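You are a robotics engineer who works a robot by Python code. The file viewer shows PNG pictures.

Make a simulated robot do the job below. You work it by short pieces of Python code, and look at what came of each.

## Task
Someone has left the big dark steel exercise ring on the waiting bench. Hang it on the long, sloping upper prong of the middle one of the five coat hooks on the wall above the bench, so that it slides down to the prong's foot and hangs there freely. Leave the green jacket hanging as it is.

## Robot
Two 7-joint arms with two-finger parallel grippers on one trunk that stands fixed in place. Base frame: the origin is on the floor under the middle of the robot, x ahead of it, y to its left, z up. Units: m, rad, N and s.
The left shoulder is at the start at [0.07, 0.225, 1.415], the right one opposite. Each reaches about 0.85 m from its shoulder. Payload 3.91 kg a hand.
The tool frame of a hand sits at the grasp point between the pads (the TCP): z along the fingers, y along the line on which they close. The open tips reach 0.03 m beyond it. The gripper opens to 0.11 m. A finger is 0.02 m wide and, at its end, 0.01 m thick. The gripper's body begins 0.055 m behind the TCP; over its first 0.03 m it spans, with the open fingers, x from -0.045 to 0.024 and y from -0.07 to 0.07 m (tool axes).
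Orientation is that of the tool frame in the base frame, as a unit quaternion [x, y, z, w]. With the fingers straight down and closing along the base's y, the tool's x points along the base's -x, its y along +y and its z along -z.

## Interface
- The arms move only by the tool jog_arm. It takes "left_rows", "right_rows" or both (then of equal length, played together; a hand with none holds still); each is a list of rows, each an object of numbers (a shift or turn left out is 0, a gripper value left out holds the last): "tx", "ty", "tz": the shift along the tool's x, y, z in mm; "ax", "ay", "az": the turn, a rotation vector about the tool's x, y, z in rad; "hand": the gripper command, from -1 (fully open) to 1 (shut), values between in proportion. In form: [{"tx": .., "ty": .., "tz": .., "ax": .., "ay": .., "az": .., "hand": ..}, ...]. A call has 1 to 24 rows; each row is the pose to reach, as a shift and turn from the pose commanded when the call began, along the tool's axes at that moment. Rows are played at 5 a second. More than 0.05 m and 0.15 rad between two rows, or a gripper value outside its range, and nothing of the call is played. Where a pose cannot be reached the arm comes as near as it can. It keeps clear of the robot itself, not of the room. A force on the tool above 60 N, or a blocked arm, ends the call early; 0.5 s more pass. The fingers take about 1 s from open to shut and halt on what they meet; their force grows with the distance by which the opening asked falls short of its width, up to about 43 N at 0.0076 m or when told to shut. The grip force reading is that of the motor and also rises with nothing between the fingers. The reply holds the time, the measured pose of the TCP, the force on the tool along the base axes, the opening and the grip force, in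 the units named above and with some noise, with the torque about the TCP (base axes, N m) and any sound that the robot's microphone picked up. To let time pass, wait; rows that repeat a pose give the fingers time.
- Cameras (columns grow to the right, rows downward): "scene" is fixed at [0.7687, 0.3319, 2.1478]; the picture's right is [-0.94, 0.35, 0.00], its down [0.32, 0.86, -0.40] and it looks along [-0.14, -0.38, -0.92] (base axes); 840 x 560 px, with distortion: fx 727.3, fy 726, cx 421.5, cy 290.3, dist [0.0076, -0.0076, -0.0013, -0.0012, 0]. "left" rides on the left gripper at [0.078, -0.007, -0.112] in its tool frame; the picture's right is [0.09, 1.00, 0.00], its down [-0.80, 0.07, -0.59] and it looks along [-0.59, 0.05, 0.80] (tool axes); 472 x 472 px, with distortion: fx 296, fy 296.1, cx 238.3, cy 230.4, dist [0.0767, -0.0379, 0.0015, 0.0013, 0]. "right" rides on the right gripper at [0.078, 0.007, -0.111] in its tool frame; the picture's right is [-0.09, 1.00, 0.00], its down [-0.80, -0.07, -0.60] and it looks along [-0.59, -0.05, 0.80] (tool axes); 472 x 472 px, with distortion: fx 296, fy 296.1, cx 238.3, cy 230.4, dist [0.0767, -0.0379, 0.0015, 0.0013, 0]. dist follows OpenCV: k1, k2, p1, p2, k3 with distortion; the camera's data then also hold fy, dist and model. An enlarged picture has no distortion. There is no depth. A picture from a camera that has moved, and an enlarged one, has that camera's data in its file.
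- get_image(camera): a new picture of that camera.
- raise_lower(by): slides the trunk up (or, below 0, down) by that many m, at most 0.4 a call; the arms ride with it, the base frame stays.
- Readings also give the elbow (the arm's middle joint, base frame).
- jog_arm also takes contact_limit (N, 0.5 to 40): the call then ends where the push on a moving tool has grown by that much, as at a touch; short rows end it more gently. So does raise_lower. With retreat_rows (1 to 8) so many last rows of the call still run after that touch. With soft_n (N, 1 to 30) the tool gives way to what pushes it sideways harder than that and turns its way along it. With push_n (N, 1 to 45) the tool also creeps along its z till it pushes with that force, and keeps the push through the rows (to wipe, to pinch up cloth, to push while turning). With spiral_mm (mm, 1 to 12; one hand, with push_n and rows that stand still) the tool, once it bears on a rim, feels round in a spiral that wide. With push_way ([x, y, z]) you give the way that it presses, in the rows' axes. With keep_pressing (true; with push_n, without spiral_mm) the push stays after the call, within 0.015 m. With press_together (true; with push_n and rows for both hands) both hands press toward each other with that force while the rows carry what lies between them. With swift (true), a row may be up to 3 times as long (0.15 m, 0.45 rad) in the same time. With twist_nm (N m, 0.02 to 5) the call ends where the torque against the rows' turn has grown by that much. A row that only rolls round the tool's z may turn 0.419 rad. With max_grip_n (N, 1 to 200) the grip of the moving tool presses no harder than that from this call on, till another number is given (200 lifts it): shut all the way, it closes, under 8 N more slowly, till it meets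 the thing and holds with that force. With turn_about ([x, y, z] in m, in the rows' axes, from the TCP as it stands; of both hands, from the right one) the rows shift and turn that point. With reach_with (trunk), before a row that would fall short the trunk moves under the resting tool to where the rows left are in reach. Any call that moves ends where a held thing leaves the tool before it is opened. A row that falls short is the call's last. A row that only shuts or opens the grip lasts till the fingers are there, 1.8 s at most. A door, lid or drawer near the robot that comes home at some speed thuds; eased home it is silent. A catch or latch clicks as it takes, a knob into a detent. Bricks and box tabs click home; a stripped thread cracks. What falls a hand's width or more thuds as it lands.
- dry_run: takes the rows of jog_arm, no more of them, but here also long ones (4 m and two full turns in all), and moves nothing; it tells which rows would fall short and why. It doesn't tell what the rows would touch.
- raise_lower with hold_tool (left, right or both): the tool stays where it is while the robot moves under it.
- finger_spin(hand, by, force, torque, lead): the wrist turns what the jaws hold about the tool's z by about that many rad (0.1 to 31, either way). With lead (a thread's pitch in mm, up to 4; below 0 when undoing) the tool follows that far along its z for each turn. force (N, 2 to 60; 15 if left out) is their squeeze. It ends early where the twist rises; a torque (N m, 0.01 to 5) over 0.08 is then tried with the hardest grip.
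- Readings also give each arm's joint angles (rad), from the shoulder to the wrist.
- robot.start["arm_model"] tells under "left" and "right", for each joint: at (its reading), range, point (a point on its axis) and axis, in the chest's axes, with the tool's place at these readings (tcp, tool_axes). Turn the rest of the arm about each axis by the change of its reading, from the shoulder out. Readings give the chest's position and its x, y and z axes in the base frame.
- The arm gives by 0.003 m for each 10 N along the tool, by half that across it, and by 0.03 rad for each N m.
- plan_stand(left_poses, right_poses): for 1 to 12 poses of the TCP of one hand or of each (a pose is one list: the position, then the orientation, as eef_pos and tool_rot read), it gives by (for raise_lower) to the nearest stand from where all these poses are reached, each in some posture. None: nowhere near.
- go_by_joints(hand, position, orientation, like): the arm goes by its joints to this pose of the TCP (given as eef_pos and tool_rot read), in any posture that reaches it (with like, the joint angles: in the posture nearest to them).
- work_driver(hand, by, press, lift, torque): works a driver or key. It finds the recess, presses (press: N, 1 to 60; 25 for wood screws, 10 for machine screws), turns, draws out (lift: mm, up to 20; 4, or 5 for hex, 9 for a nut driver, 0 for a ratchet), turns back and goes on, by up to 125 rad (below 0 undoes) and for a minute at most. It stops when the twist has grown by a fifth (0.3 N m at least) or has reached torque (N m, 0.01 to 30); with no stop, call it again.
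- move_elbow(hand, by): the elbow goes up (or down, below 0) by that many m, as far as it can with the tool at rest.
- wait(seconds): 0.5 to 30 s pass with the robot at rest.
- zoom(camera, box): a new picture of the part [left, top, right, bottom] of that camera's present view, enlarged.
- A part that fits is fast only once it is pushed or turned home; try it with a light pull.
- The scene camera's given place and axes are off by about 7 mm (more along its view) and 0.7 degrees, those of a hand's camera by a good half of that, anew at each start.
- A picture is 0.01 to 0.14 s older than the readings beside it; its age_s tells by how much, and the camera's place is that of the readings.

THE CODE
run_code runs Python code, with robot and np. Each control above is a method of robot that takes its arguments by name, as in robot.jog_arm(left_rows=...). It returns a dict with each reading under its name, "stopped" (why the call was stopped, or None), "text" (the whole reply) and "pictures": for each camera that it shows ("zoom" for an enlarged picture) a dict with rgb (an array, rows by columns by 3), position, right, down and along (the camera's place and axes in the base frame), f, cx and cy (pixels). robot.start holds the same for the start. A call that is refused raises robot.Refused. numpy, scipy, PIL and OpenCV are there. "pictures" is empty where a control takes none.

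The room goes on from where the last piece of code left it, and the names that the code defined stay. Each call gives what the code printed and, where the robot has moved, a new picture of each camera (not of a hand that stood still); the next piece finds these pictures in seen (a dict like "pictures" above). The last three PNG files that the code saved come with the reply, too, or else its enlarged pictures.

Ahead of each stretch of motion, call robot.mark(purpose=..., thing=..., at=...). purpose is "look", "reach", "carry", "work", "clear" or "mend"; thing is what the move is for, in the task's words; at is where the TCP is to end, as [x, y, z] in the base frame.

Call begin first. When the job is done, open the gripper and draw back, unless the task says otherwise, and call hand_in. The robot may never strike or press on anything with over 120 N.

Request:
begin()

```text
The code runs in /workdir/runs/start0.
time_s: 0.0
left_eef_pos: [0.5391, 0.2241, 1.4111]
left_tool_rot: [0.001, 1.0, 0.0, 0.0]
left_force: [0.4, 1.2, -0.4]
left_ft_torque: [-0.03, -0.01, 0.01]
left_width: 0.11
left_gripper_force: 0.0
left_joint angles: [2.546, 0.319, -2.456, 1.311, -1.463, 0.974, 2.185]
left_elbow: [0.2459, 0.3069, 1.6467]
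right_eef_pos: [0.4296, -0.2253, 1.4123]
right_tool_rot: [0.0, 1.0, 0.0, -0.002]
right_force: [-0.9, 0.1, 0.2]
right_ft_torque: [-0.02, 0.0, 0.01]
right_width: 0.1102
right_gripper_force: 0.0
right_joint angles: [-0.33, 2.552, 0.777, 1.831, -1.454, 0.916, 2.449]
right_elbow: [0.1677, -0.381, 1.6542]
trunk travel left (down, up): [-0.91, 0.03]
chest position: [0.0065, -0.0001, 1.4146]
chest axes: [[1.0, 0.0, -0.0039], [0.0, 1.0, 0.0002], [0.0039, -0.0002, 1.0]]
at 0 s; pictures: scene, right, left
```

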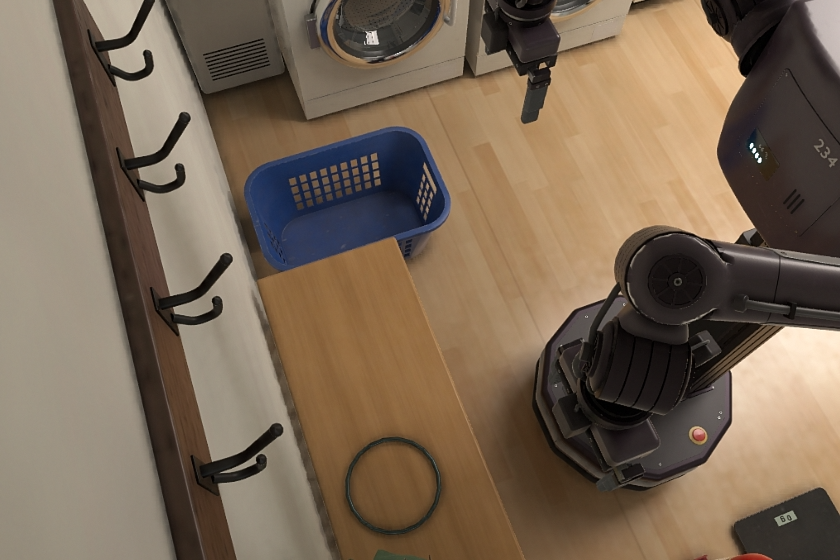

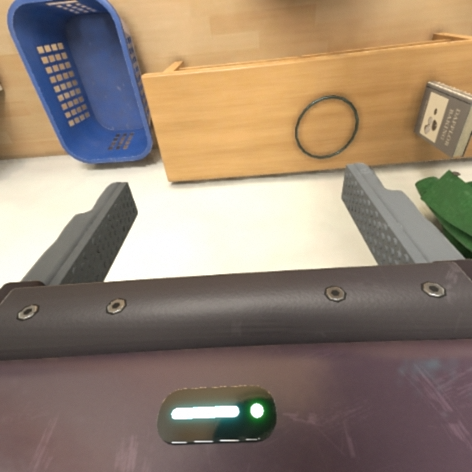

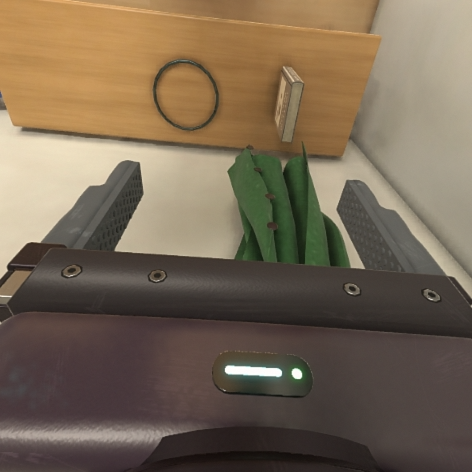

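```python
import cv2, numpy as np
from PIL import Image
s=robot.start
print(s.keys())
for k,v in s['pictures'].items():
    print(k,{kk:(vv if kk!='rgb' else vv.shape) for kk,vv in v.items()})
print(s['arm_model'])
for i,b in enumerate([[60,0,260,220],[130,220,310,360],[170,390,310,520]]):
    r=robot.zoom(camera='scene',box=b)
    p=r['pictures']['zoom']
    print({kk:(vv if kk!='rgb' else vv.shape) for kk,vv in p.items()})
```

```text
dict_keys(['stopped', 'text', 'time_s', 'left_eef_pos', 'left_tool_rot', 'left_force', 'left_ft_torque', 'left_width', 'left_gripper_force', 'left_joint angles', 'left_elbow', 'right_eef_pos', 'right_tool_rot', 'right_force', 'right_ft_torque', 'right_width', 'right_gripper_force', 'right_joint angles', 'right_elbow', 'trunk travel left (down, up)', 'chest position', 'chest axes', 'pictures', 'arm_model'])
scene {'position': array([0.7687, 0.3319, 2.1478]), 'right': array([-0.9377,  0.3475,  0.    ]), 'down': array([ 0.318 ,  0.8579, -0.4035]), 'along': array([-0.1402, -0.3784, -0.915 ]), 'f': 727.3, 'cx': 421.5, 'cy': 290.3, 'fy': 726.0, 'dist': array([ 0.0076, -0.0076, -0.0013, -0.0012,  0.    ]), 'model': 'radial', 'age_s': 0.032, 'rgb': (560, 840, 3)}
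right {'position': array([ 0.3507, -0.2195,  1.5231]), 'right': array([ 8.87e-02,  9.96e-01, -8.00e-04]), 'down': array([ 0.801 , -0.0708,  0.5944]), 'along': array([ 0.592 , -0.0533, -0.8041]), 'f': 296.0, 'cx': 238.3, 'cy': 230.4, 'fy': 296.1, 'dist': array([ 0.0767, -0.0379,  0.0015,  0.0013,  0.    ]), 'model': 'radial', 'age_s': 0.031, 'rgb': (472, 472, 3)}
left {'position': array([0.4606, 0.2173, 1.5221]), 'right': array([-8.790e-02,  9.961e-01,  6.000e-04]), 'down': array([0.8021, 0.0704, 0.5931]), 'along': array([ 0.5907,  0.0526, -0.8052]), 'f': 296.0, 'cx': 238.3, 'cy': 230.4, 'fy': 296.1, 'dist': array([ 0.0767, -0.0379,  0.0015,  0.0013,  0.    ]), 'model': 'radial', 'age_s': 0.027, 'rgb': (472, 472, 3)}
{'left': {'at': [2.54574, 0.32027, -2.45585, 1.31039, -1.46189, 0.97442, 2.18445], 'range': [[-1.15192, 2.96706], [-0.40143, 2.56563], [-2.56563, 2.56563], [0.03491, 2.51327], [-1.46608, 1.46608], [-2.00713, 2.00713], [-3.00197, 3.00197]], 'point': [[0.0645, 0.1553, 0.0004], [0.0645, 0.2253, 0.0004], [0.1121, 0.2536, 0.0713], [0.2384, 0.3078, 0.2314], [0.4912, 0.1745, 0.2324], [0.5272, 0.2252, 0.1905], [0.5277, 0.2252, 0.1355]], 'axis': [[0.0, -1.0, 0.0002], [-0.8298, 0.0001, 0.558], [-0.5296, -0.3149, -0.7876], [0.3895, 0.7345, -0.5556], [-0.3178, -0.459, -0.8296], [-0.8169, 0.5767, -0.0061], [-0.0073, 0.0003, 1.0]], 'slides': [False, False, False, False, False, False, False], 'tcp': [0.5286, 0.2251, 0.0005], 'tool_axes': [[-1.0, 0.001, -0.0073], [0.001, 1.0, -0.0003], [0.0073, -0.0003, -1.0]]}, 'right': {'at': [-0.32952, 2.55132, 0.77632, 1.83068, -1.45438, 0.917, 2.44887], 'range': [[-1.15192, 2.96706], [-0.40143, 2.56563], [-2.56563, 2.56563], [0.03491, 2.51327], [-1.46608, 1.46608], [-2.00713, 2.00713], [-3.00197, 3.00197]], 'point': [[0.0645, -0.1547, 0.0005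], [0.0645, -0.2247, 0.0005], [0.0884, -0.2748, 0.0714], [0.1602, -0.38, 0.2395], [0.3706, -0.1866, 0.2366], [0.4167, -0.2247, 0.1913], [0.4171, -0.2247, 0.1363]], 'axis': [[0.0, -1.0, 0.0002], [-0.9474, 0.0001, 0.3199], [0.2658, -0.5564, 0.7873], [-0.5368, 0.5929, 0.6003], [0.4627, -0.3881, 0.7971], [0.6385, 0.7696, 0.0041], [0.0068, -0.0003, -1.0]], 'slides': [False, False, False, False, False, False, False], 'tcp': [0.418, -0.2247, 0.0013], 'tool_axes': [[-1.0, -0.0001, -0.0068], [-0.0001, 1.0, -0.0003], [0.0068, -0.0003, -1.0]]}}
{'position': array([0.7687, 0.3319, 2.1478]), 'right': array([-0.9377,  0.3475,  0.    ]), 'down': array([ 0.318 ,  0.8579, -0.4035]), 'along': array([-0.1402, -0.3784, -0.915 ]), 'f': 1866.6, 'cx': 1088.6, 'cy': 743.8, 'age_s': 0.032, 'rgb': (564, 840, 3)}
{'position': array([0.7687, 0.3319, 2.1478]), 'right': array([-0.9377,  0.3475,  0.    ]), 'down': array([ 0.318 ,  0.8579, -0.4035]), 'along': array([-0.1402, -0.3784, -0.915 ]), 'f': 2927.1, 'cx': 1229.4, 'cy': 282.8, 'age_s': 0.032, 'rgb': (564, 840, 3)}
{'position': array([0.7687, 0.3319, 2.1478]), 'right': array([-0.9377,  0.3475,  0.    ]), 'down': array([ 0.318 ,  0.8579, -0.4035]), 'along': array([-0.1402, -0.3784, -0.915 ]), 'f': 3150.2, 'cx': 1204.7, 'cy': -432.5, 'age_s': 0.032, 'rgb': (564, 840, 3)}
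at 0 s; pictures: 002_zoom.png, 003_zoom.png, 004_zoom.png
```

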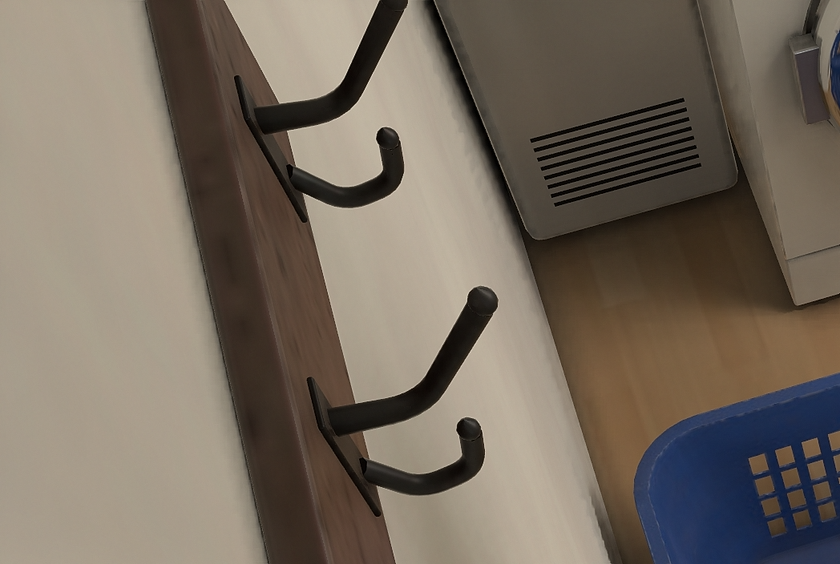

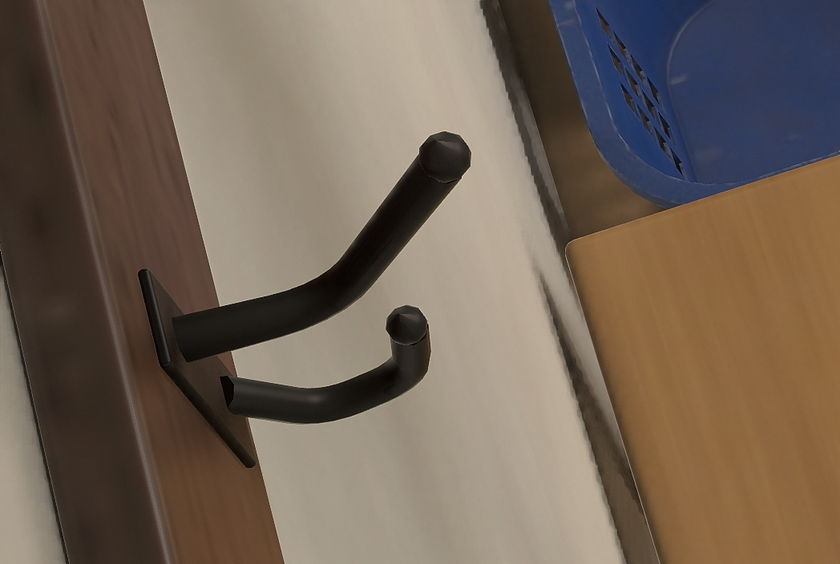

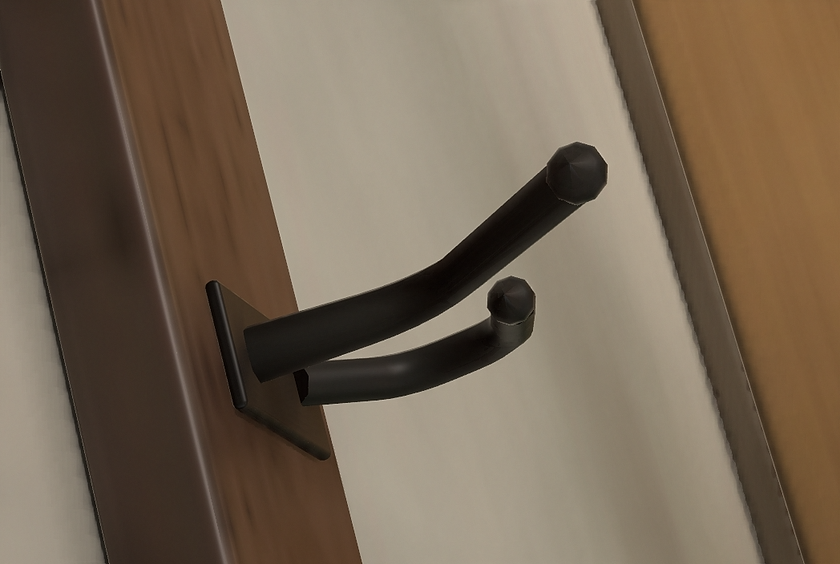

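```python
Z={}
Z['scene']=robot.zoom(camera='scene',box=[320,420,470,550])['pictures']['zoom']
Z['left']=robot.zoom(camera='left',box=[136,45,236,145])['pictures']['zoom']
Z['right']=robot.zoom(camera='right',box=[280,80,372,172])['pictures']['zoom']
for k,p in Z.items(): print({kk:(vv if kk!='rgb' else vv.shape) for kk,vv in p.items()})
```

```text
{'position': array([0.7687, 0.3319, 2.1478]), 'right': array([-0.9377,  0.3475,  0.    ]), 'down': array([ 0.318 ,  0.8579, -0.4035]), 'along': array([-0.1402, -0.3784, -0.915 ]), 'f': 3146.2, 'cx': 534.0, 'cy': -562.2, 'age_s': 0.032, 'rgb': (564, 840, 3)}
{'position': array([0.4606, 0.2173, 1.5221]), 'right': array([-8.790e-02,  9.961e-01,  6.000e-04]), 'down': array([0.8021, 0.0704, 0.5931]), 'along': array([ 0.5907,  0.0526, -0.8052]), 'f': 1412.7, 'cx': 482.8, 'cy': 870.7, 'age_s': 0.027, 'rgb': (472, 472, 3)}
{'position': array([ 0.3507, -0.2195,  1.5231]), 'right': array([ 8.87e-02,  9.96e-01, -8.00e-04]), 'down': array([ 0.801 , -0.0708,  0.5944]), 'along': array([ 0.592 , -0.0533, -0.8041]), 'f': 1542.1, 'cx': -213.1, 'cy': 771.4, 'age_s': 0.031, 'rgb': (472, 472, 3)}
at 0 s; pictures: 005_zoom.png, 006_zoom.png, 007_zoom.png
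```

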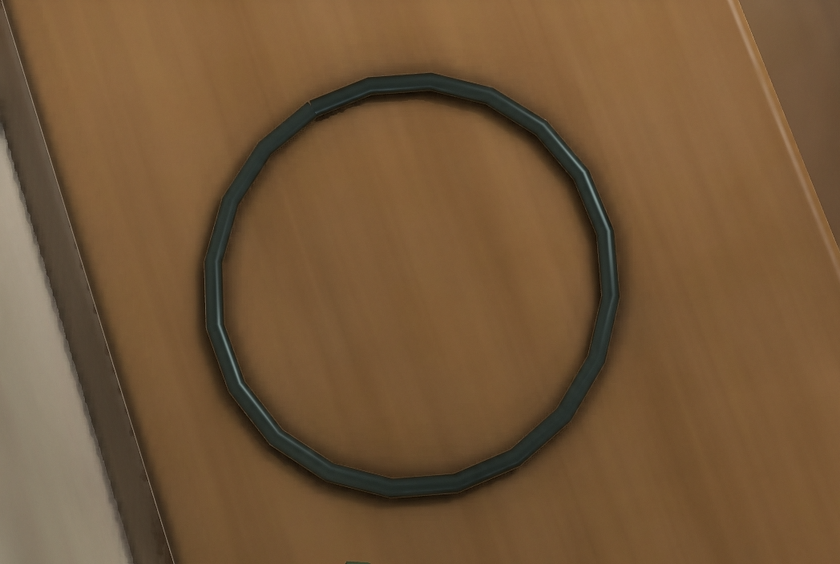

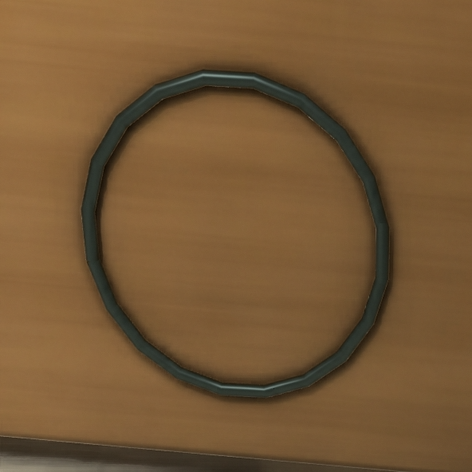

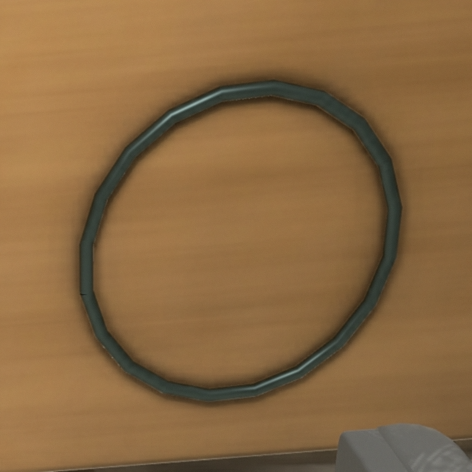

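```python
from scipy.optimize import least_squares
from scipy.spatial.transform import Rotation as Rot
np.set_printoptions(precision=4,suppress=True)
def ray(p,u,v):
    if 'dist' in p:
        K=np.array([[p['f'],0,p['cx']],[0,p.get('fy',p['f']),p['cy']],[0,0,1]])
        x,y=cv2.undistortPoints(np.array([[[u,v]]],float),K,np.array(p['dist']))[0,0]
    else:
        x=(u-p['cx'])/p['f']; y=(v-p['cy'])/p['f']
    d=x*np.array(p['right'])+y*np.array(p['down'])+np.array(p['along'])
    return np.array(p['position']),d/np.linalg.norm(d)
def proj(p,X):
    X=np.atleast_2d(X)-p['position']
    c=np.stack([X@p['right'],X@p['down'],X@p['along']],1)
    K=np.array([[p['f'],0,p['cx']],[0,p.get('fy',p['f']),p['cy']],[0,0,1]],float)
    return cv2.projectPoints(c,np.zeros(3),np.zeros(3),K,np.array(p.get('dist',np.zeros(5)),float))[0][:,0]
def atz(p,u,v,z):
    o,d=ray(p,u,v); return o+d*(z-o[2])/d[2]
def atx(p,u,v,x):
    o,d=ray(p,u,v); return o+d*(x-o[0])/d[0]
def tri(rs):
    A=np.zeros((3,3));b=np.zeros(3)
    for o,d in rs:
        M=np.eye(3)-np.outer(d,d);A+=M;b+=M@o
    X=np.linalg.solve(A,b)
    return X,[np.linalg.norm(np.cross(X-o,d)) for o,d in rs]
def ringpts(p,c0):
    im=p['rgb'].astype(float)
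    m=((im[...,1]-im[...,0])>-3)&(im.sum(2)<520)
    pts=[];ws=[]
    for a in np.linspace(0,2*np.pi,120,endpoint=False):
        rr=np.arange(100,225,0.25)
        u=c0[0]+rr*np.cos(a);v=c0[1]+rr*np.sin(a)
        ok=(u>=0)&(v>=0)&(u<im.shape[1]-1)&(v<im.shape[0]-1)
        rr,u,v=rr[ok],u[ok],v[ok]
        mm=m[np.round(v).astype(int),np.round(u).astype(int)]
        if mm.sum()>20 and np.ptp(rr[mm])<30:
            r=(rr[mm].min()+rr[mm].max())/2
            pts.append([c0[0]+r*np.cos(a),c0[1]+r*np.sin(a)]);ws.append(np.ptp(rr[mm]))
    return np.array(pts),np.array(ws)
RP={}
for k,c in [('scene',(412,286)),('left',(236,234)),('right',(240,240))]:
    RP[k],w=ringpts(Z[k],c); print(k,len(w),np.median(w), np.median(w)/Z[k]['f'])
def circ(P):
    A=np.c_[2*P[:,:2],np.ones(len(P))]; s=np.linalg.lstsq(A,(P[:,:2]**2).sum(1),rcond=None)[0]
    R=np.sqrt(s[2]+s[0]**2+s[1]**2); return s[:2],R,np.std(np.linalg.norm(P[:,:2]-s[:2],axis=1))
for z in [0.40,0.43,0.46,0.49,0.52]:
    print(z,[ (k,)+circ(np.array([atz(Z[k],u,v,z) for u,v in RP[k]])) for k in RP])
P=s['pictures']
print('bench far right corner',tri([ray(P['scene'],258,280),ray(P['right'],168,181)]))
print('bench near right corner',tri([ray(P['scene'],395,237.5),ray(P['right'],141,75)]))
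```

```text
scene 120 15.5 0.004926578094208887
left 120 11.25 0.007963474198343597
right 119 11.75 0.007619479929965632
0.4 [('scene', array([0.7371, 0.0541]), np.float64(0.10747321902550556), np.float64(0.00040588333860022745)), ('left', array([0.7232, 0.0573]), np.float64(0.10849934571266186), np.float64(0.0004203175683229833)), ('right', array([0.7387, 0.0732]), np.float64(0.1096862434164468), np.float64(0.0004569152290986371))]
0.43 [('scene', array([0.7376, 0.0589]), np.float64(0.10562850191212832), np.float64(0.00039891658029949853)), ('left', array([0.7162, 0.0615]), np.float64(0.10559855222600097), np.float64(0.00040908013222131184)), ('right', array([0.7283, 0.0654]), np.float64(0.10675632862480271), np.float64(0.00044471021006830755))]
0.46 [('scene', array([0.7381, 0.0636]), np.float64(0.10378378479874259), np.float64(0.00039194982199878143)), ('left', array([0.7092, 0.0658]), np.float64(0.10269775873934243), np.float64(0.0003978426961196355)), ('right', array([0.7179, 0.0575]), np.float64(0.10382641383315962), np.float64(0.00043250519103798574))]
0.49 [('scene', array([0.7387, 0.0684]), np.float64(0.10193906768536776), np.float64(0.00038498306369805474)), ('left', array([0.7022, 0.0701]), np.float64(0.09979696525268572), np.float64(0.0003866052600179637)), ('right', array([0.7076, 0.0497]), np.float64(0.10089649904151521), np.float64(0.00042030017200766497))]
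0.52 [('scene', array([0.7392, 0.0732]), np.float64(0.10009435057198536), np.float64(0.00037801630539732853)), ('left', array([0.6951, 0.0744]), np.float64(0.0968961717660269), np.float64(0.0003753678239162841)), ('right', array([0.6972, 0.0419]), np.float64(0.09796658424987477), np.float64(0.0004080951529773387))]
bench far right corner (array([ 0.8941, -0.5642,  0.4052]), [np.float64(0.001736067776745193), np.float64(0.0017360677767454139)])
bench near right corner (array([ 0.5088, -0.5714,  0.3773]), [np.float64(0.003341578428658149), np.float64(0.003341578428658182)])
at 0 s; pictures: none, as the robot has not moved
```

```python
Z['rf']=robot.zoom(camera='scene',box=[470,40,610,134])['pictures']['zoom']
Z['lf']=robot.zoom(camera='scene',box=[550,420,690,514])['pictures']['zoom']
Z['lw']=robot.zoom(camera='left',box=[200,20,440,260])['pictures']['zoom']
for k,h in [('rf','right'),('lf','left')]:
    R=Rot.from_quat(s[h+'_tool_rot']).as_matrix(); t=np.array(s[h+'_eef_pos'])
    pts=np.array([[sx*0.01,sy*yy,0.03] for sy in(-1,1) for yy in (0.055,0.065) for sx in(-1,1)])
    print(k,np.c_[pts,proj(Z[k],pts@R.T+t)])
```

```text
rf [[ -0.01    -0.055    0.03   137.1644  69.8356]
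 [  0.01    -0.055    0.03   219.3702  45.3944]
 [ -0.01    -0.065    0.03   120.0789  37.2418]
 [  0.01    -0.065    0.03   202.0162  12.9849]
 [ -0.01     0.055    0.03   334.2162 445.7481]
 [  0.01     0.055    0.03   419.4917 419.1312]
 [ -0.01     0.065    0.03   353.002  481.5854]
 [  0.01     0.065    0.03   438.5676 454.7562]]
lf [[  -0.01     -0.055     0.03     50.288  -230.8316]
 [   0.01     -0.055     0.03    149.8539 -267.2693]
 [  -0.01     -0.065     0.03     27.5628 -280.2249]
 [   0.01     -0.065     0.03    126.7369 -316.3182]
 [  -0.01      0.055     0.03    315.3641  345.3143]
 [   0.01      0.055     0.03    419.4436  304.7386]
 [  -0.01      0.065     0.03    340.9249  400.871 ]
 [   0.01      0.065     0.03    445.4341  359.8845]]
at 0 s; pictures: 008_zoom.png, 009_zoom.png, 010_zoom.png
```

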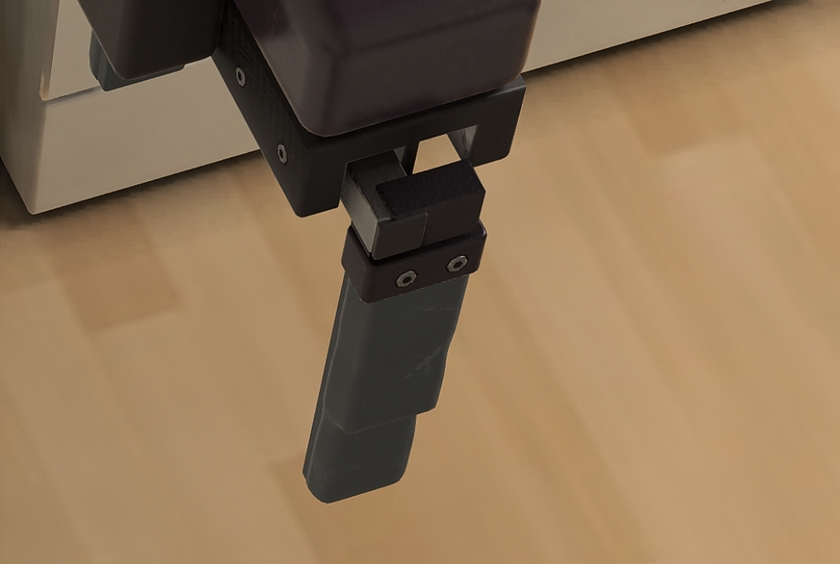

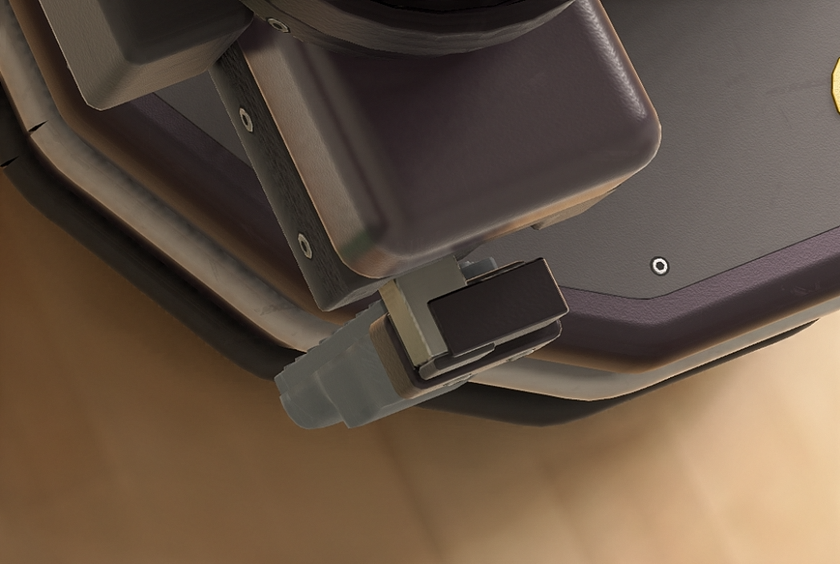

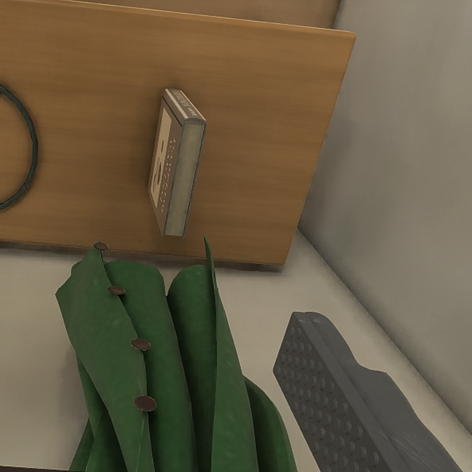

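```python
Z['r1']=robot.zoom(camera='right',box=[80,130,200,250])['pictures']['zoom']
Z['r2']=robot.zoom(camera='right',box=[310,130,430,250])['pictures']['zoom']
Z['r3']=robot.zoom(camera='right',box=[0,0,220,220])['pictures']['zoom']
for k,h in [('r1','right'),('r2','right')]:
    R=Rot.from_quat(s[h+'_tool_rot']).as_matrix(); t=np.array(s[h+'_eef_pos'])
    pts=np.array([[sx*0.01,sy*yy,0.03] for sy in(-1,1) for yy in (0.055,0.065) for sx in(-1,1)])
    print(k,np.c_[pts,proj(Z[k],pts@R.T+t)])
```

```text
r1 [[  -0.01     -0.055     0.03    254.9212  337.0374]
 [   0.01     -0.055     0.03    214.0563  213.4815]
 [  -0.01     -0.065     0.03    187.1911  342.1143]
 [   0.01     -0.065     0.03    141.3508  219.3594]
 [  -0.01      0.055     0.03   1029.1542  279.002 ]
 [   0.01      0.055     0.03   1047.6298  146.0909]
 [  -0.01      0.065     0.03   1102.3068  273.5186]
 [   0.01      0.065     0.03   1126.6244  139.7045]]
r2 [[  -0.01     -0.055     0.03   -641.5916  336.8459]
 [   0.01     -0.055     0.03   -682.5924  212.8792]
 [  -0.01     -0.065     0.03   -709.547   341.9398]
 [   0.01     -0.065     0.03   -755.5397  218.7767]
 [  -0.01      0.055     0.03    135.2162  278.6176]
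 [   0.01      0.055     0.03    153.7533  145.2644]
 [  -0.01      0.065     0.03    208.6121  273.1159]
 [   0.01      0.065     0.03    233.0106  138.8568]]
at 0 s; pictures: 011_zoom.png, 012_zoom.png, 013_zoom.png
```

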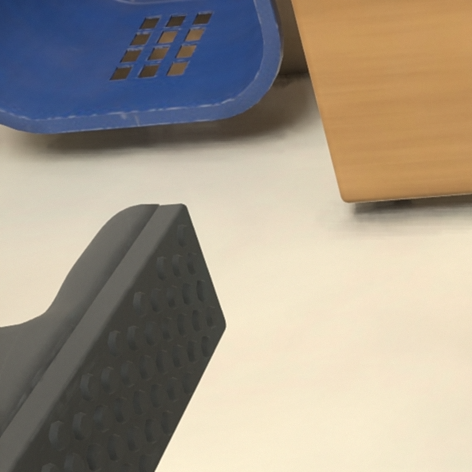

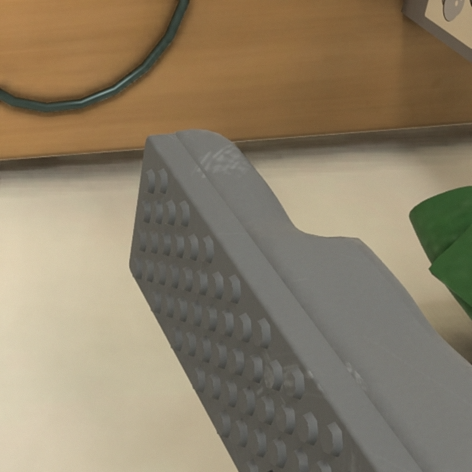

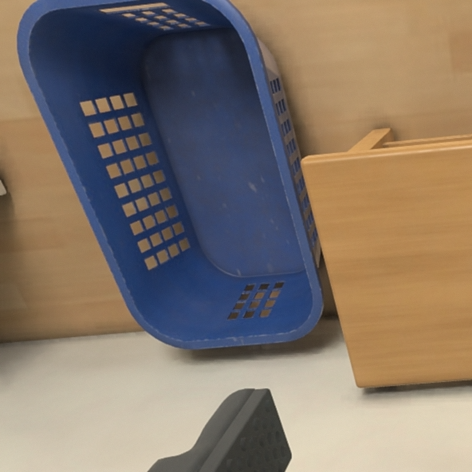

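```python
Z['l1']=robot.zoom(camera='left',box=[0,110,160,270])['pictures']['zoom']
Z['l2']=robot.zoom(camera='left',box=[300,130,420,250])['pictures']['zoom']
Z['sb']=robot.zoom(camera='scene',box=[220,140,450,295])['pictures']['zoom']
```

```text
at 0 s; pictures: 014_zoom.png, 015_zoom.png, 016_zoom.png
```

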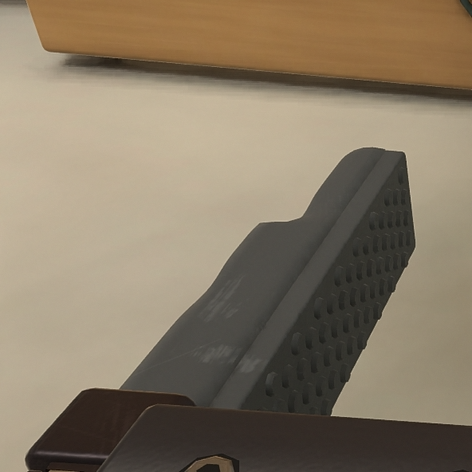

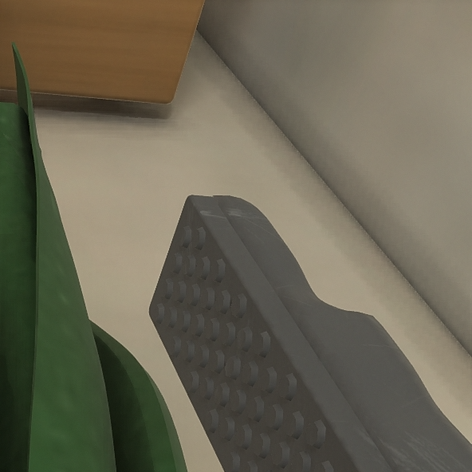

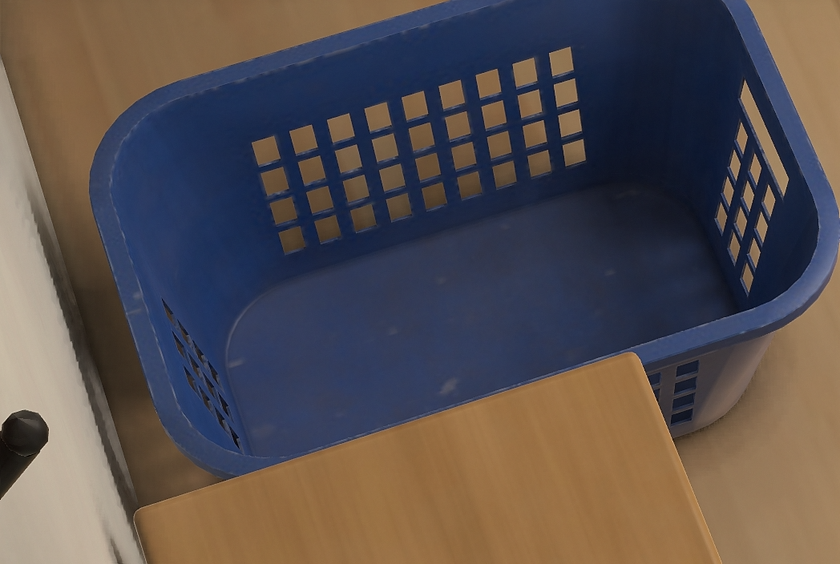

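```python
base={k:P['scene'][k] for k in('position','right','down','along')}
Z['h12']=dict(base,f=1866.6,cx=1088.6,cy=743.8)
Z['h3']=dict(base,f=2927.1,cx=1229.4,cy=282.8)
Z['h4']=dict(base,f=3150.2,cx=1204.7,cy=-432.5)
camof={'scene':'scene','left':'left','right':'right','rf':'scene','lf':'scene','lw':'left','r1':'right','r2':'right','r3':'right','l1':'left','l2':'left','sb':'scene','h12':'scene','h3':'scene','h4':'scene'}
def corr(p,d):
    M=np.stack([p['right'],p['down'],p['along']],1)
    q=dict(p); q['position']=p['position']+M@d[:3]
    M2=M@Rot.from_rotvec(d[3:]).as_matrix()
    q['right'],q['down'],q['along']=M2.T
    return q
def pose(r,h): return np.array(r[h+'_eef_pos']),Rot.from_quat(r[h+'_tool_rot']).as_matrix()
fing=[('r1','right',(-1,-1),(227,326)),('r1','right',(1,-1),(186,203)),('r2','right',(-1,1),(129,269)),('r2','right',(1,1),(146.5,136)),
('l1','left',(-1,-1),(415.5,247)),('l1','left',(1,-1),(405,151.5)),('l2','left',(-1,1),(148.5,314)),('l2','left',(1,1),(189,194.5)),
('rf','right',(-1,1),(303,475)),('lf','left',(-1,1),(275,379))]
hookobs={'ut':[('h12',-1,(482,301)),('h3',0,(445,157)),('h4',1,(577,173))],
'lt':[('h12',-2,(388,138)),('h12',-1,(469,429)),('h3',0,(406,325)),('h4',1,(511,300))],
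'ptr':[('h12',-2,(237,77)),('h12',-1,(310,379)),('h3',0,(143,271)),('h4',1,(212,283))],
'pbl':[('h12',-2,(305,220)),('h12',-1,(379,515)),('h3',0,(252,466)),('h4',1,(327,458))],
'ptl':[('h3',0,(163,364)),('h4',1,(240,408))]}
init=dict(scene=np.zeros(6),left=np.zeros(6),right=np.zeros(6),ring=[0.72,0.06,0.104],zb=[0.44],bench=[0.52,0.88,-0.55,0.55],yaw=[0.],k1=[0.75,-0.9,0.2],k2=[0.5,-0.9,0.2],tipz=[0.03],
 ut=[0.81,0.03,1.63],lt=[0.84,0.03,1.56],ptr=[0.89,0.02,1.6],pbl=[0.89,0.04,1.53],ptl=[0.89,0.04,1.6],sp=[0.15])
def pack(d): return np.concatenate([np.array(v,float) for v in d.values()])
def unpack(x,d):
    o={};i=0
    for k,v in d.items(): o[k]=x[i:i+len(v)]; i+=len(v)
    return o
def ringres(p,pts,c,z,R):
    d=((pts[:,0:1]-p['cx'])/p['f'])*p['right']+((pts[:,1:2]-p['cy'])/p['f'])*p['down']+p['along']
    X=p['position']+d*((z-p['position'][2])/d[:,2:3])
    return np.linalg.norm(X[:,:2]-c,axis=1)-R
def res0(v,gauge=True):
    C={k:corr(Z[k],v[camof[k]]) for k in camof}
    r=[v['scene']/np.array([.005,.005,.009,.008,.008,.008]),v['left']/np.array([.003,.003,.005,.005,.005,.005]),v['right']/np.array([.003,.003,.005,.005,.005,.005]),(v['tipz']-0.03)/0.001]
    for k,h,(sx,sy),uv in fing:
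        t,R=pose(s,h); r.append((proj(C[k],t+R@np.array([sx*0.01,sy*0.055,v['tipz'][0]]))[0]-uv)/(5 if camof[k]=='scene' else 2.5))
    for k in RP: r.append(ringres(C[k],RP[k][::3],v['ring'][:2],v['zb'][0]+0.005,v['ring'][2])/0.001)
    Rz=Rot.from_rotvec([0,0,v['yaw'][0]]).as_matrix(); b=v['bench']; zb=v['zb'][0]-0.001
    for X,obs in [((b[1],b[2]),[('sb',(133,511)),('r1',(343,202)),('l1',(44,50))]),((b[0],b[2]),[('sb',(636,350)),('r3',(300,157))]),((b[1],b[3]),[('l2',(171,103))]),((b[0],b[3]),[('lw',(356,33))])]:
        for k,uv in obs: r.append((proj(C[k],Rz@np.array([X[0],X[1],zb]))[0]-uv)/1.5)
    for n,obs in [('k1',[('sb',(265,152)),('r3',(151,263))]),('k2',[('sb',(561,61)),('r3',(87,108))])]:
        for k,uv in obs: r.append((proj(C[k],v[n])[0]-uv)/1.5)
    for n,obs in hookobs.items():
        for k,i,uv in obs: r.append((proj(C[k],v[n]+i*v['sp'][0]*Rz[:,1])[0]-uv)/2)
    if gauge: r.append((v['sp']-0.15)/0.001)
    return np.concatenate(r)
sol=least_squares(lambda x:res0(unpack(x,init)),pack(init),x_scale=0.01)
V=unpack(sol.x,init); sd=unpack(np.sqrt(np.diag(np.linalg.inv(sol.jac.T@sol.jac))),init)
print(sol.cost,len(sol.fun))
for k in V: print(k,V[k],sd[k])
c=corr(Z['r3'],V['right']); print('wall foot',atz(c,0,342,0),atz(c,140,331,0))
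c=corr(Z['sb'],V['scene']); print('wall foot',atz(c,0,58,0),atz(c,135,490,0))
c=corr(Z['l2'],V['left']); print('corner line',[atx(c,u,v,0.9) for u,v in[(198,30),(470,352)]])
```

```text
18.912354420501405 216
scene [-0.0004 -0.0007  0.003   0.0052  0.0092 -0.0035] [0.0022 0.002  0.0026 0.0019 0.0024 0.002 ]
left [-0.0025  0.0024 -0.0037 -0.0067 -0.0018 -0.0037] [0.0004 0.0007 0.0009 0.0026 0.0019 0.0019]
right [ 0.0023  0.0008  0.0042  0.0006  0.0011 -0.0043] [0.0004 0.0007 0.0009 0.0026 0.0023 0.0018]
ring [0.7191 0.0591 0.1038] [0.0026 0.0017 0.0004]
zb [0.452] [0.0052]
bench [ 0.5011  0.8764 -0.5454  0.6433] [0.0025 0.0031 0.0037 0.0037]
yaw [-0.0003] [0.0019]
k1 [ 0.697  -0.9775  0.1849] [0.0037 0.0105 0.0154]
k2 [ 0.4255 -0.978   0.1868] [0.0038 0.012  0.018 ]
tipz [0.0302] [0.0009]
ut [0.8202 0.0277 1.6129] [0.0012 0.0024 0.0047]
lt [0.8449 0.0277 1.5463] [0.0013 0.0024 0.005 ]
ptr [0.8886 0.0163 1.5848] [0.0015 0.0025 0.0048]
pbl [0.888  0.0396 1.5269] [0.0014 0.0024 0.0051]
ptl [0.8884 0.0399 1.5876] [0.0015 0.0024 0.0051]
sp [0.15] [0.001]
wall foot [ 0.9001 -1.5353  0.    ] [ 0.9014 -1.1782  0.    ]
wall foot [ 0.9004 -1.2904  0.    ] [ 0.8989 -0.7986  0.    ]
corner line [array([0.9   , 0.7677, 0.1507]), array([0.9   , 0.7692, 0.8206])]
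at 0 s; pictures: none, as the robot has not moved
```

```python
c3=corr(Z['h3'],V['scene']);c4=corr(Z['h4'],V['scene']);c12=corr(Z['h12'],V['scene'])
bk=[atx(c3,0,248,0.9),atx(c3,67,564,.9),atx(c4,0,70,.9),atx(c4,105,564,.9),atx(c12,146,0,.9),atx(c12,268,564,.9)]
print(np.array(bk)); zt=np.mean(bk,0)[2]
fr=[atz(c3,40,0,zt),atz(c3,170,564,zt),atz(c4,100,0,zt),atz(c4,238,564,zt)]
print(np.array(fr)); xf=np.mean(fr,0)[0]
print('rail bottom',atx(c4,222,0,xf),atx(c4,360,564,xf))
o=c3['position']; k=(xf-0.0015-o[0])/(V['ptl'][0]-o[0]); print('scale',k,0.15*k)
H={n:o+k*(V[n]-o) for n in hookobs}; print(H)
def aty(p,u,v,y):
    o,d=ray(p,u,v); return o+d*(y-o[1])/d[1]
yh=H['ut'][1]
for uv in [(180,339),(240,325),(300,308),(330,294),(350,275),(400,212),(445,157)]: print(uv,aty(c3,*uv,yh))
for uv in [(332,421),(370,414),(405,406),(425,395),(440,372),(482,301)]: print(uv,aty(c12,*uv,yh-0.15*k))
for uv in [(365,471),(400,483),(430,484),(462,470),(474,452),(469,429)]: print('low',uv,aty(c12,*uv,yh-0.15*k))
dist=(H['ut']-o)@c3['along']; print('ball d',52/2927*dist,'rod d',45/2927*(dist+0.02))
print('tube d',18.5/3146*((np.array([0.719,0.059,0.457])-o)@c3['along']))

AM=s['arm_model']
def fk(h,q,allp=False):
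    m=AM[h]; Rr=np.eye(3); t=np.zeros(3); pts=[]
    for i in range(7):
        a=np.array(m['axis'][i]);a/=np.linalg.norm(a);p=np.array(m['point'][i])
        pts.append(Rr@p+t)
        Ri=Rot.from_rotvec(a*(q[i]-m['at'][i])).as_matrix()
        t=Rr@(p-Ri@p)+t; Rr=Rr@Ri
    T=Rr@np.array(m['tcp'])+t; A=Rr@np.array(m['tool_axes']).T
    return (T,A,np.array(pts)) if allp else (T,A)
for h in AM:
    q=np.array(AM[h]['at']); 
    for e in (0.035,0.3,0.6,1.0,2.0,2.5):
        q[3]=e; _,_,pp=fk(h,q,True); print(h,e,np.linalg.norm(pp[5]-pp[1]))
```

```text
[[ 0.9     0.0357  1.6444]
 [ 0.9     0.1027  1.6462]
 [ 0.9     0.1384  1.6449]
 [ 0.9     0.2205  1.6472]
 [ 0.9    -0.2664  1.6432]
 [ 0.9    -0.0197  1.6463]]
[[ 0.8825 -0.0141  1.6454]
 [ 0.883   0.1086  1.6454]
 [ 0.8823  0.1326  1.6454]
 [ 0.8816  0.227   1.6454]]
rail bottom [0.8823 0.102  1.5472] [0.8823 0.2152 1.5511]
scale 0.9369913792423276 0.14054870688634913
{'ut': array([0.8169, 0.0468, 1.6465]), 'lt': array([0.84  , 0.0467, 1.5841]), 'ptr': array([0.881 , 0.0361, 1.6202]), 'pbl': array([0.8805, 0.0579, 1.5658]), 'ptl': array([0.8808, 0.0582, 1.6228])}
(180, 339) [0.8797 0.0468 1.6088]
(240, 325) [0.8683 0.0468 1.6067]
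(300, 308) [0.8564 0.0468 1.6058]
(330, 294) [0.8498 0.0468 1.6076]
(350, 275) [0.8443 0.0468 1.6127]
(400, 212) [0.8295 0.0468 1.6312]
(445, 157) [0.8169 0.0468 1.6464]
(332, 421) [ 0.8795 -0.0938  1.6092]
(370, 414) [ 0.8672 -0.0938  1.6072]
(405, 406) [ 0.8555 -0.0938  1.6061]
(425, 395) [ 0.8477 -0.0938  1.6088]
(440, 372) [ 0.8396 -0.0938  1.6182]
(482, 301) [ 0.817  -0.0938  1.6466]
low (365, 471) [ 0.8791 -0.0938  1.5777]
low (400, 483) [ 0.8707 -0.0938  1.5651]
low (430, 484) [ 0.8616 -0.0938  1.5595]
low (462, 470) [ 0.8489 -0.0938  1.5621]
low (474, 452) [ 0.8421 -0.0938  1.5704]
low (469, 429) [ 0.8398 -0.0938  1.584 ]
ball d 0.009871561263946763 rod d 0.00885017931119253
tube d 0.009712065267458863
left 0.035 0.5984527035349376
left 0.3 0.5971497200366793
left 0.6 0.5832509202513572
left 1.0 0.5448013714111485
left 2.0 0.36182776796625954
left 2.5 0.2369692232914767
right 0.035 0.5989918561496034
right 0.3 0.5976934556798648
right 0.6 0.5837878271823211
right 1.0 0.5453095433902541
right 2.0 0.362172741415505
right 2.5 0.23718762278840588
at 0 s; pictures: none, as the robot has not moved
```

```python
cs=corr(Z['scene'],V['scene'])
X=np.array([atz(cs,u,v,0.457) for u,v in RP['scene']]); c,R_,_=circ(X)
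a=np.arctan2(X[:,1]-c[1],X[:,0]-c[0]); r=np.linalg.norm(X[:,:2]-c,axis=1)-R_
for n in (16,18,20,22,24):
    z=np.mean(r*np.exp(1j*n*a)); print(n,abs(z),np.degrees(np.angle(z))/n)
sm=atz(cs,313,110,0.457); print('seam',np.degrees(np.arctan2(sm[1]-c[1],sm[0]-c[0])))
R0=np.array([[0,1,0],[1,0,0],[0,0,-1.]]).T
def ori(psi,th,phi): return Rot.from_euler('ZYZ',[psi,-th,phi],degrees=True).as_matrix()@R0
def pl(p,R): return list(map(float,p))+list(map(float,Rot.from_matrix(R).as_quat()))
RR=0.1038
for ang in (90,99,108,117,126):
    g=np.array([0.719+RR*np.cos(np.radians(ang)),0.059+RR*np.sin(np.radians(ang)),0.483])
    print(ang,g,robot.plan_stand(left_poses=[pl(g,ori(ang,0,0)),pl(g+[0,0,0.05],ori(ang,0,0))])['text'])
Rf=ori(0,90,27)
for cc in ([0.78,0.047,1.58],[0.85,0.047,1.58],[0.86,0.047,1.512]):
    p=np.array(cc)-Rf@np.array([0,-RR,0.026]); print(p,robot.plan_stand(left_poses=[pl(p,Rf)])['text'])
def ik(h,p,R,q0,ch,w=0.02):
    lo,hi=np.array(AM[h]['range']).T
    def f(q):
        T,A=fk(h,q); return np.r_[(T+[0.0065,0,ch]-p)*10,Rot.from_matrix(A@R.T).as_rotvec()*2,w*(q-q0),0.004*(q-(lo+hi)/2)/(hi-lo)*4]
    so=least_squares(f,np.clip(q0,lo+1e-4,hi-1e-4),bounds=(lo,hi)); return so.x,np.linalg.norm(so.fun[:3])/10,np.linalg.norm(so.fun[3:6])/2
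for ch in (0.815,0.74):
    q=np.array(s['left_joint angles']); ang=108
    g=np.array([0.719+RR*np.cos(np.radians(ang)),0.059+RR*np.sin(np.radians(ang)),0.483]); p0=np.array([0.539,0.224,ch])
    print('chest',ch)
    for u in np.linspace(0,1,6):
        q,e1,e2=ik('left',p0+(g-p0)*u,ori(90+(ang-90)*u,0,0),q,ch); print(q,round(e1,4),round(e2,3),fk('left',q,True)[2][3]+[0,0,ch])
    for u in np.linspace(0.1,1,10):
        R=ori(ang*(1-u),90*u,27*u*u); gp=np.array([g[0],g[1]-0.05*u,0.457+2*RR*np.sin(np.radians(90*u))+0.02*u])
        q,e1,e2=ik('left',gp-0.026*R[:,2],R,q,ch); print('  ',q,round(e1,4),round(e2,3),fk('left',q,True)[2][3]+[0,0,ch])
    pa=gp-0.026*R[:,2]+[0,0,1.415-ch]; pb=np.array([0.85,0.047,1.58])-Rf@np.array([0,-RR,0.026])
    for u in np.linspace(0.25,1,4):
        q,e1,e2=ik('left',pa+(pb-pa)*u,Rf,q,1.415); print('     ',q,round(e1,4),round(e2,3),fk('left',q,True)[2][3]+[0,0,1.415])
```

```text
16 2.3759612309254888e-05 10.183086761670365
18 7.333670229907272e-06 9.712249781078258
20 0.00024812607492615533 -7.065184072320315
22 6.392020254858095e-06 1.977278907957004
24 1.3994335864166416e-05 -1.121472078738377
seam -78.98910475165593
90 [0.719  0.1628 0.483 ] by: None
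99 [0.7028 0.1615 0.483 ] by: None
108 [0.6869 0.1577 0.483 ] by: -0.7
117 [0.6719 0.1515 0.483 ] by: -0.7
126 [0.658 0.143 0.483] by: -0.7
[0.754  0.0941 1.6725] by: 0.0
[0.824  0.0941 1.6725] by: None
[0.834  0.0941 1.6045] by: 0.0
chest 0.815
[ 2.5329  0.2976 -2.4702  1.2797 -1.4661  0.9936  2.1667] 0.0 0.0 [0.2425 0.3014 1.0455]
[ 2.3656  0.3217 -2.3925  1.2689 -1.3582  0.8554  2.3513] 0.0 0.0 [0.2765 0.3073 1.0122]
[ 2.1889  0.2904 -2.3584  1.1843 -1.2708  0.761   2.466 ] 0.0 0.0 [0.3096 0.2977 0.9738]
[ 2.0053  0.2119 -2.3592  1.0216 -1.1945  0.7157  2.534 ] 0.0 0.0 [0.3388 0.2747 0.9284]
[ 1.8079  0.0741 -2.4333  0.7557 -1.1046  0.7634  2.5834] 0.0 0.0 [0.3596 0.2346 0.8723]
[ 1.5414 -0.0967 -2.5656  0.34   -1.0185  0.8832  2.6186] 0.0047 0.032 [0.3616 0.1855 0.7911]
   [ 1.6011 -0.164  -2.5656  0.3535 -1.1918  0.7961  2.3699] 0.0108 0.075 [0.3591 0.1656 0.8088]
   [ 1.6375 -0.2394 -2.5656  0.3375 -1.331   0.6804  2.1486] 0.0126 0.087 [0.3539 0.1436 0.8191]
   [ 1.6546 -0.3155 -2.5656  0.302  -1.4305  0.5437  1.9641] 0.0095 0.065 [0.3467 0.1219 0.8235]
   [ 1.6945 -0.3655 -2.5656  0.3432 -1.4661  0.4049  1.8744] 0.0016 0.013 [0.3407 0.1079 0.834 ]
   [ 1.8966 -0.2581 -2.4416  0.8045 -1.3926  0.1516  2.0351] 0.0 0.0 [0.3408 0.1363 0.8939]
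   [ 2.0151 -0.1829 -2.4001  1.1172 -1.3337 -0.0766  2.142 ] 0.0 0.0 [0.3345 0.1575 0.929 ]
   [ 2.093  -0.116  -2.3942  1.3636 -1.2718 -0.3191  2.2315] 0.0 0.0 [0.3282 0.1771 0.9516]
   [ 2.1375 -0.0471 -2.4178  1.5589 -1.189  -0.5903  2.2996] 0.0 0.0 [0.3242 0.198  0.9644]
   [ 2.1587  0.025  -2.483   1.7041 -1.0268 -0.8835  2.3082] 0.0 0.0 [0.3225 0.2206 0.9698]
   [ 2.1275  0.2521 -2.5656  1.8206 -0.3238 -1.2039  1.7314] 0.0001 0.002 [0.3217 0.2896 0.9572]
      [ 2.2458  0.3336 -2.4389  1.7275 -0.3855 -0.9736  1.6244] 0.0 0.0 [0.298  0.3114 1.5842]
      [ 2.2965  0.3451 -2.3079  1.5273 -0.4538 -0.7388  1.5206] 0.0 0.0 [0.2876 0.3129 1.5969]
      [ 2.2958  0.2679 -2.196   1.2033 -0.5031 -0.4937  1.3991] 0.0 0.0 [0.2913 0.2891 1.6022]
      [ 2.2265  0.036  -2.1344  0.6137 -0.5352 -0.1685  1.2359] 0.0 0.0 [0.3084 0.2193 1.5911]
chest 0.74
[ 2.5329  0.2976 -2.4702  1.2797 -1.4661  0.9936  2.1667] 0.0 0.0 [0.2425 0.3014 0.9705]
[ 2.3861  0.296  -2.4104  1.2349 -1.3858  0.8951  2.3143] 0.0 0.0 [0.2739 0.3001 0.9428]
[ 2.235   0.2555 -2.3827  1.1383 -1.3193  0.8296  2.4142] 0.0 0.0 [0.304  0.2879 0.911 ]
[ 2.08    0.1781 -2.3887  0.9838 -1.2594  0.8056  2.4802] 0.0 0.0 [0.331  0.265  0.8739]
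[ 1.9162  0.0544 -2.4666  0.7569 -1.1808  0.8622  2.5379] 0.0 0.0 [0.3519 0.2292 0.8286]
[ 1.6929 -0.0904 -2.5656  0.4069 -1.1432  0.9516  2.5504] 0.0034 0.025 [0.3621 0.1874 0.7613]
   [ 1.7461 -0.1603 -2.5656  0.4058 -1.3043  0.862   2.2977] 0.0108 0.078 [0.3572 0.1667 0.7765]
   [ 1.7783 -0.2378 -2.5656  0.3759 -1.4337  0.7442  2.0692] 0.0136 0.096 [0.3506 0.1441 0.7847]
   [ 1.8452 -0.2838 -2.5656  0.4466 -1.4661  0.6209  1.9573] 0.0104 0.084 [0.3431 0.1309 0.8027]
   [ 1.9196 -0.3187 -2.5656  0.5495 -1.4661  0.5009  1.9023] 0.0041 0.04 [0.3345 0.121  0.822 ]
   [ 2.0474 -0.2861 -2.4986  0.8033 -1.4174  0.3142  1.9615] 0.0 0.0 [0.3241 0.1292 0.8578]
   [ 2.1818 -0.1962 -2.4237  1.1301 -1.3355  0.0745  2.0752] 0.0 0.0 [0.3114 0.1539 0.8964]
   [ 2.2701 -0.1125 -2.3948  1.3882 -1.2574 -0.1735  2.1635] 0.0 0.0 [0.3002 0.1782 0.9211]
   [ 2.3225 -0.0249 -2.4005  1.5974 -1.1623 -0.4474  2.2262] 0.0 0.0 [0.2926 0.2044 0.9352]
   [ 2.3459  0.0714 -2.4471  1.758  -0.9982 -0.7455  2.2261] 0.0 0.0 [0.2889 0.234  0.9404]
   [ 2.3541  0.1911 -2.5656  1.871  -0.5648 -1.034   1.9971] 0.0 0.0 [0.2857 0.2716 0.9387]
      [ 2.432   0.2326 -2.5167  1.722  -0.4943 -0.8186  1.8325] 0.0 0.0 [0.2679 0.2831 1.6292]
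      [ 2.4398  0.2369 -2.44    1.495  -0.4806 -0.6081  1.6919] 0.0 0.0 [0.2655 0.2832 1.6314]
      [ 2.3949  0.1766 -2.3626  1.1716 -0.4866 -0.3871  1.5582] 0.0 0.0 [0.2764 0.2642 1.6252]
      [ 2.2738 -0.0047 -2.3264  0.6287 -0.4973 -0.0893  1.413 ] 0.0 0.0 [0.3014 0.2094 1.5998]
at 0 s; pictures: scene
```

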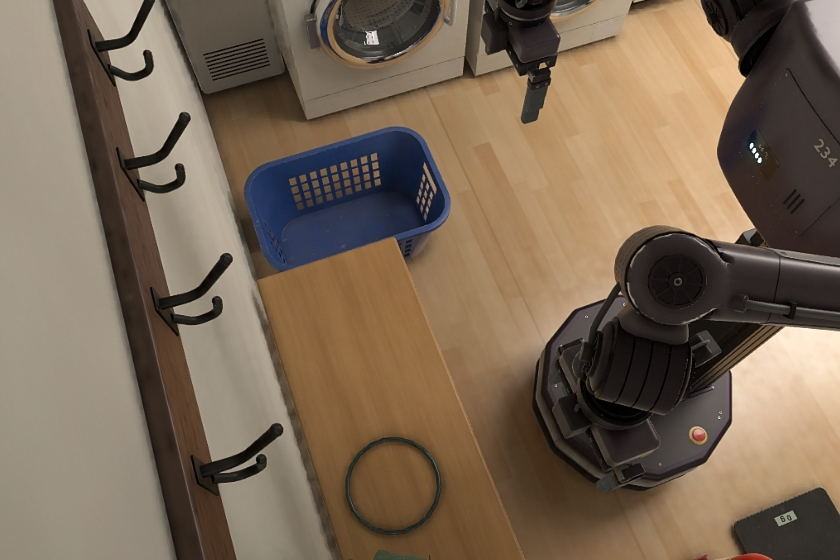

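```python
def rows_from(p0,Rc,poses,hands=None):
    rows=[]
    for i,(p,R) in enumerate(poses):
        t=Rc.T@(np.array(p)-p0)*1000; a=Rot.from_matrix(Rc.T@R).as_rotvec()
        r=dict(tx=float(t[0]),ty=float(t[1]),tz=float(t[2]),ax=float(a[0]),ay=float(a[1]),az=float(a[2]))
        if hands is not None and hands[i] is not None: r['hand']=float(hands[i])
        rows.append(r)
    return rows
p0,Rc=pose(s,'left')
def tipup(g,ang,n,phi=35,end=(0.66,0.11)):
    out=[]
    for u in np.linspace(0,1,n+1)[1:]:
        th=90*u**1.5; ph=phi*u; ps=ang*(1-u)**1.3
        R=ori(ps,th,ph)
        gp=np.array([g[0]+(end[0]-g[0])*u,g[1]+(end[1]-g[1])*u,g[2]+RR*(1+np.cos(np.radians(ph)))*np.sin(np.radians(th))+0.02*u])
        out.append((gp-0.026*R[:,2],R))
    return out
for ang in (110,128):
  for dz in (0.55,0.62,0.70):
    g=np.array([0.719+RR*np.cos(np.radians(ang)),0.059+RR*np.sin(np.radians(ang)),0.457+dz])
    ps=[(p0+(g+[0,0,0.08]-p0)*u,ori(90+(ang-90)*u,0,0)) for u in np.linspace(0.2,1,5)]+[(g+[0,0,0.026],ori(ang,0,0))]+tipup(g,ang,16)
    print(ang,dz,robot.dry_run(left_rows=rows_from(p0,Rc,ps))['text'])
```

```text
110 0.55 left hand would fall short: row 5, 6, 7, 8, 9, 10, 22 (row 5: joint 3 at its end (1 is at the shoulder); short by 0.018 m and 0.017 rad; another posture of the arm reaches the last pose; with reach_with the robot looks for a place from which the rows are in reach)
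110 0.62 left hand would fall short: row 5, 6, 7, 8, 9, 10 (row 5: joint 3 at its end (1 is at the shoulder); short by 0.014 m and 0.017 rad; another posture of the arm reaches the last pose; with reach_with the robot looks for a place from which the rows are in reach)
110 0.7 left hand would fall short: row 5, 6, 7, 8, 9, 10, 11 (row 5: joint 3 at its end (1 is at the shoulder); short by 0.035 m and 0.052 rad; another posture of the arm reaches the last pose; with reach_with the robot looks for a place from which the rows are in reach)
128 0.55 left hand would fall short: row 8, 9, 10, 22 (row 8: joint 3 at its end (1 is at the shoulder); short by 0.003 m and 0.035 rad; another posture of the arm reaches the last pose; with reach_with the robot looks for a place from which the rows are in reach)
128 0.62 every row is in reach
128 0.7 left hand would fall short: row 9, 10, 11 (row 9: joint 3 at its end (1 is at the shoulder); short by 0.005 m and 0.052 rad; another posture of the arm reaches the last pose; with reach_with the robot looks for a place from which the rows are in reach)
at 0 s; pictures: scene
```

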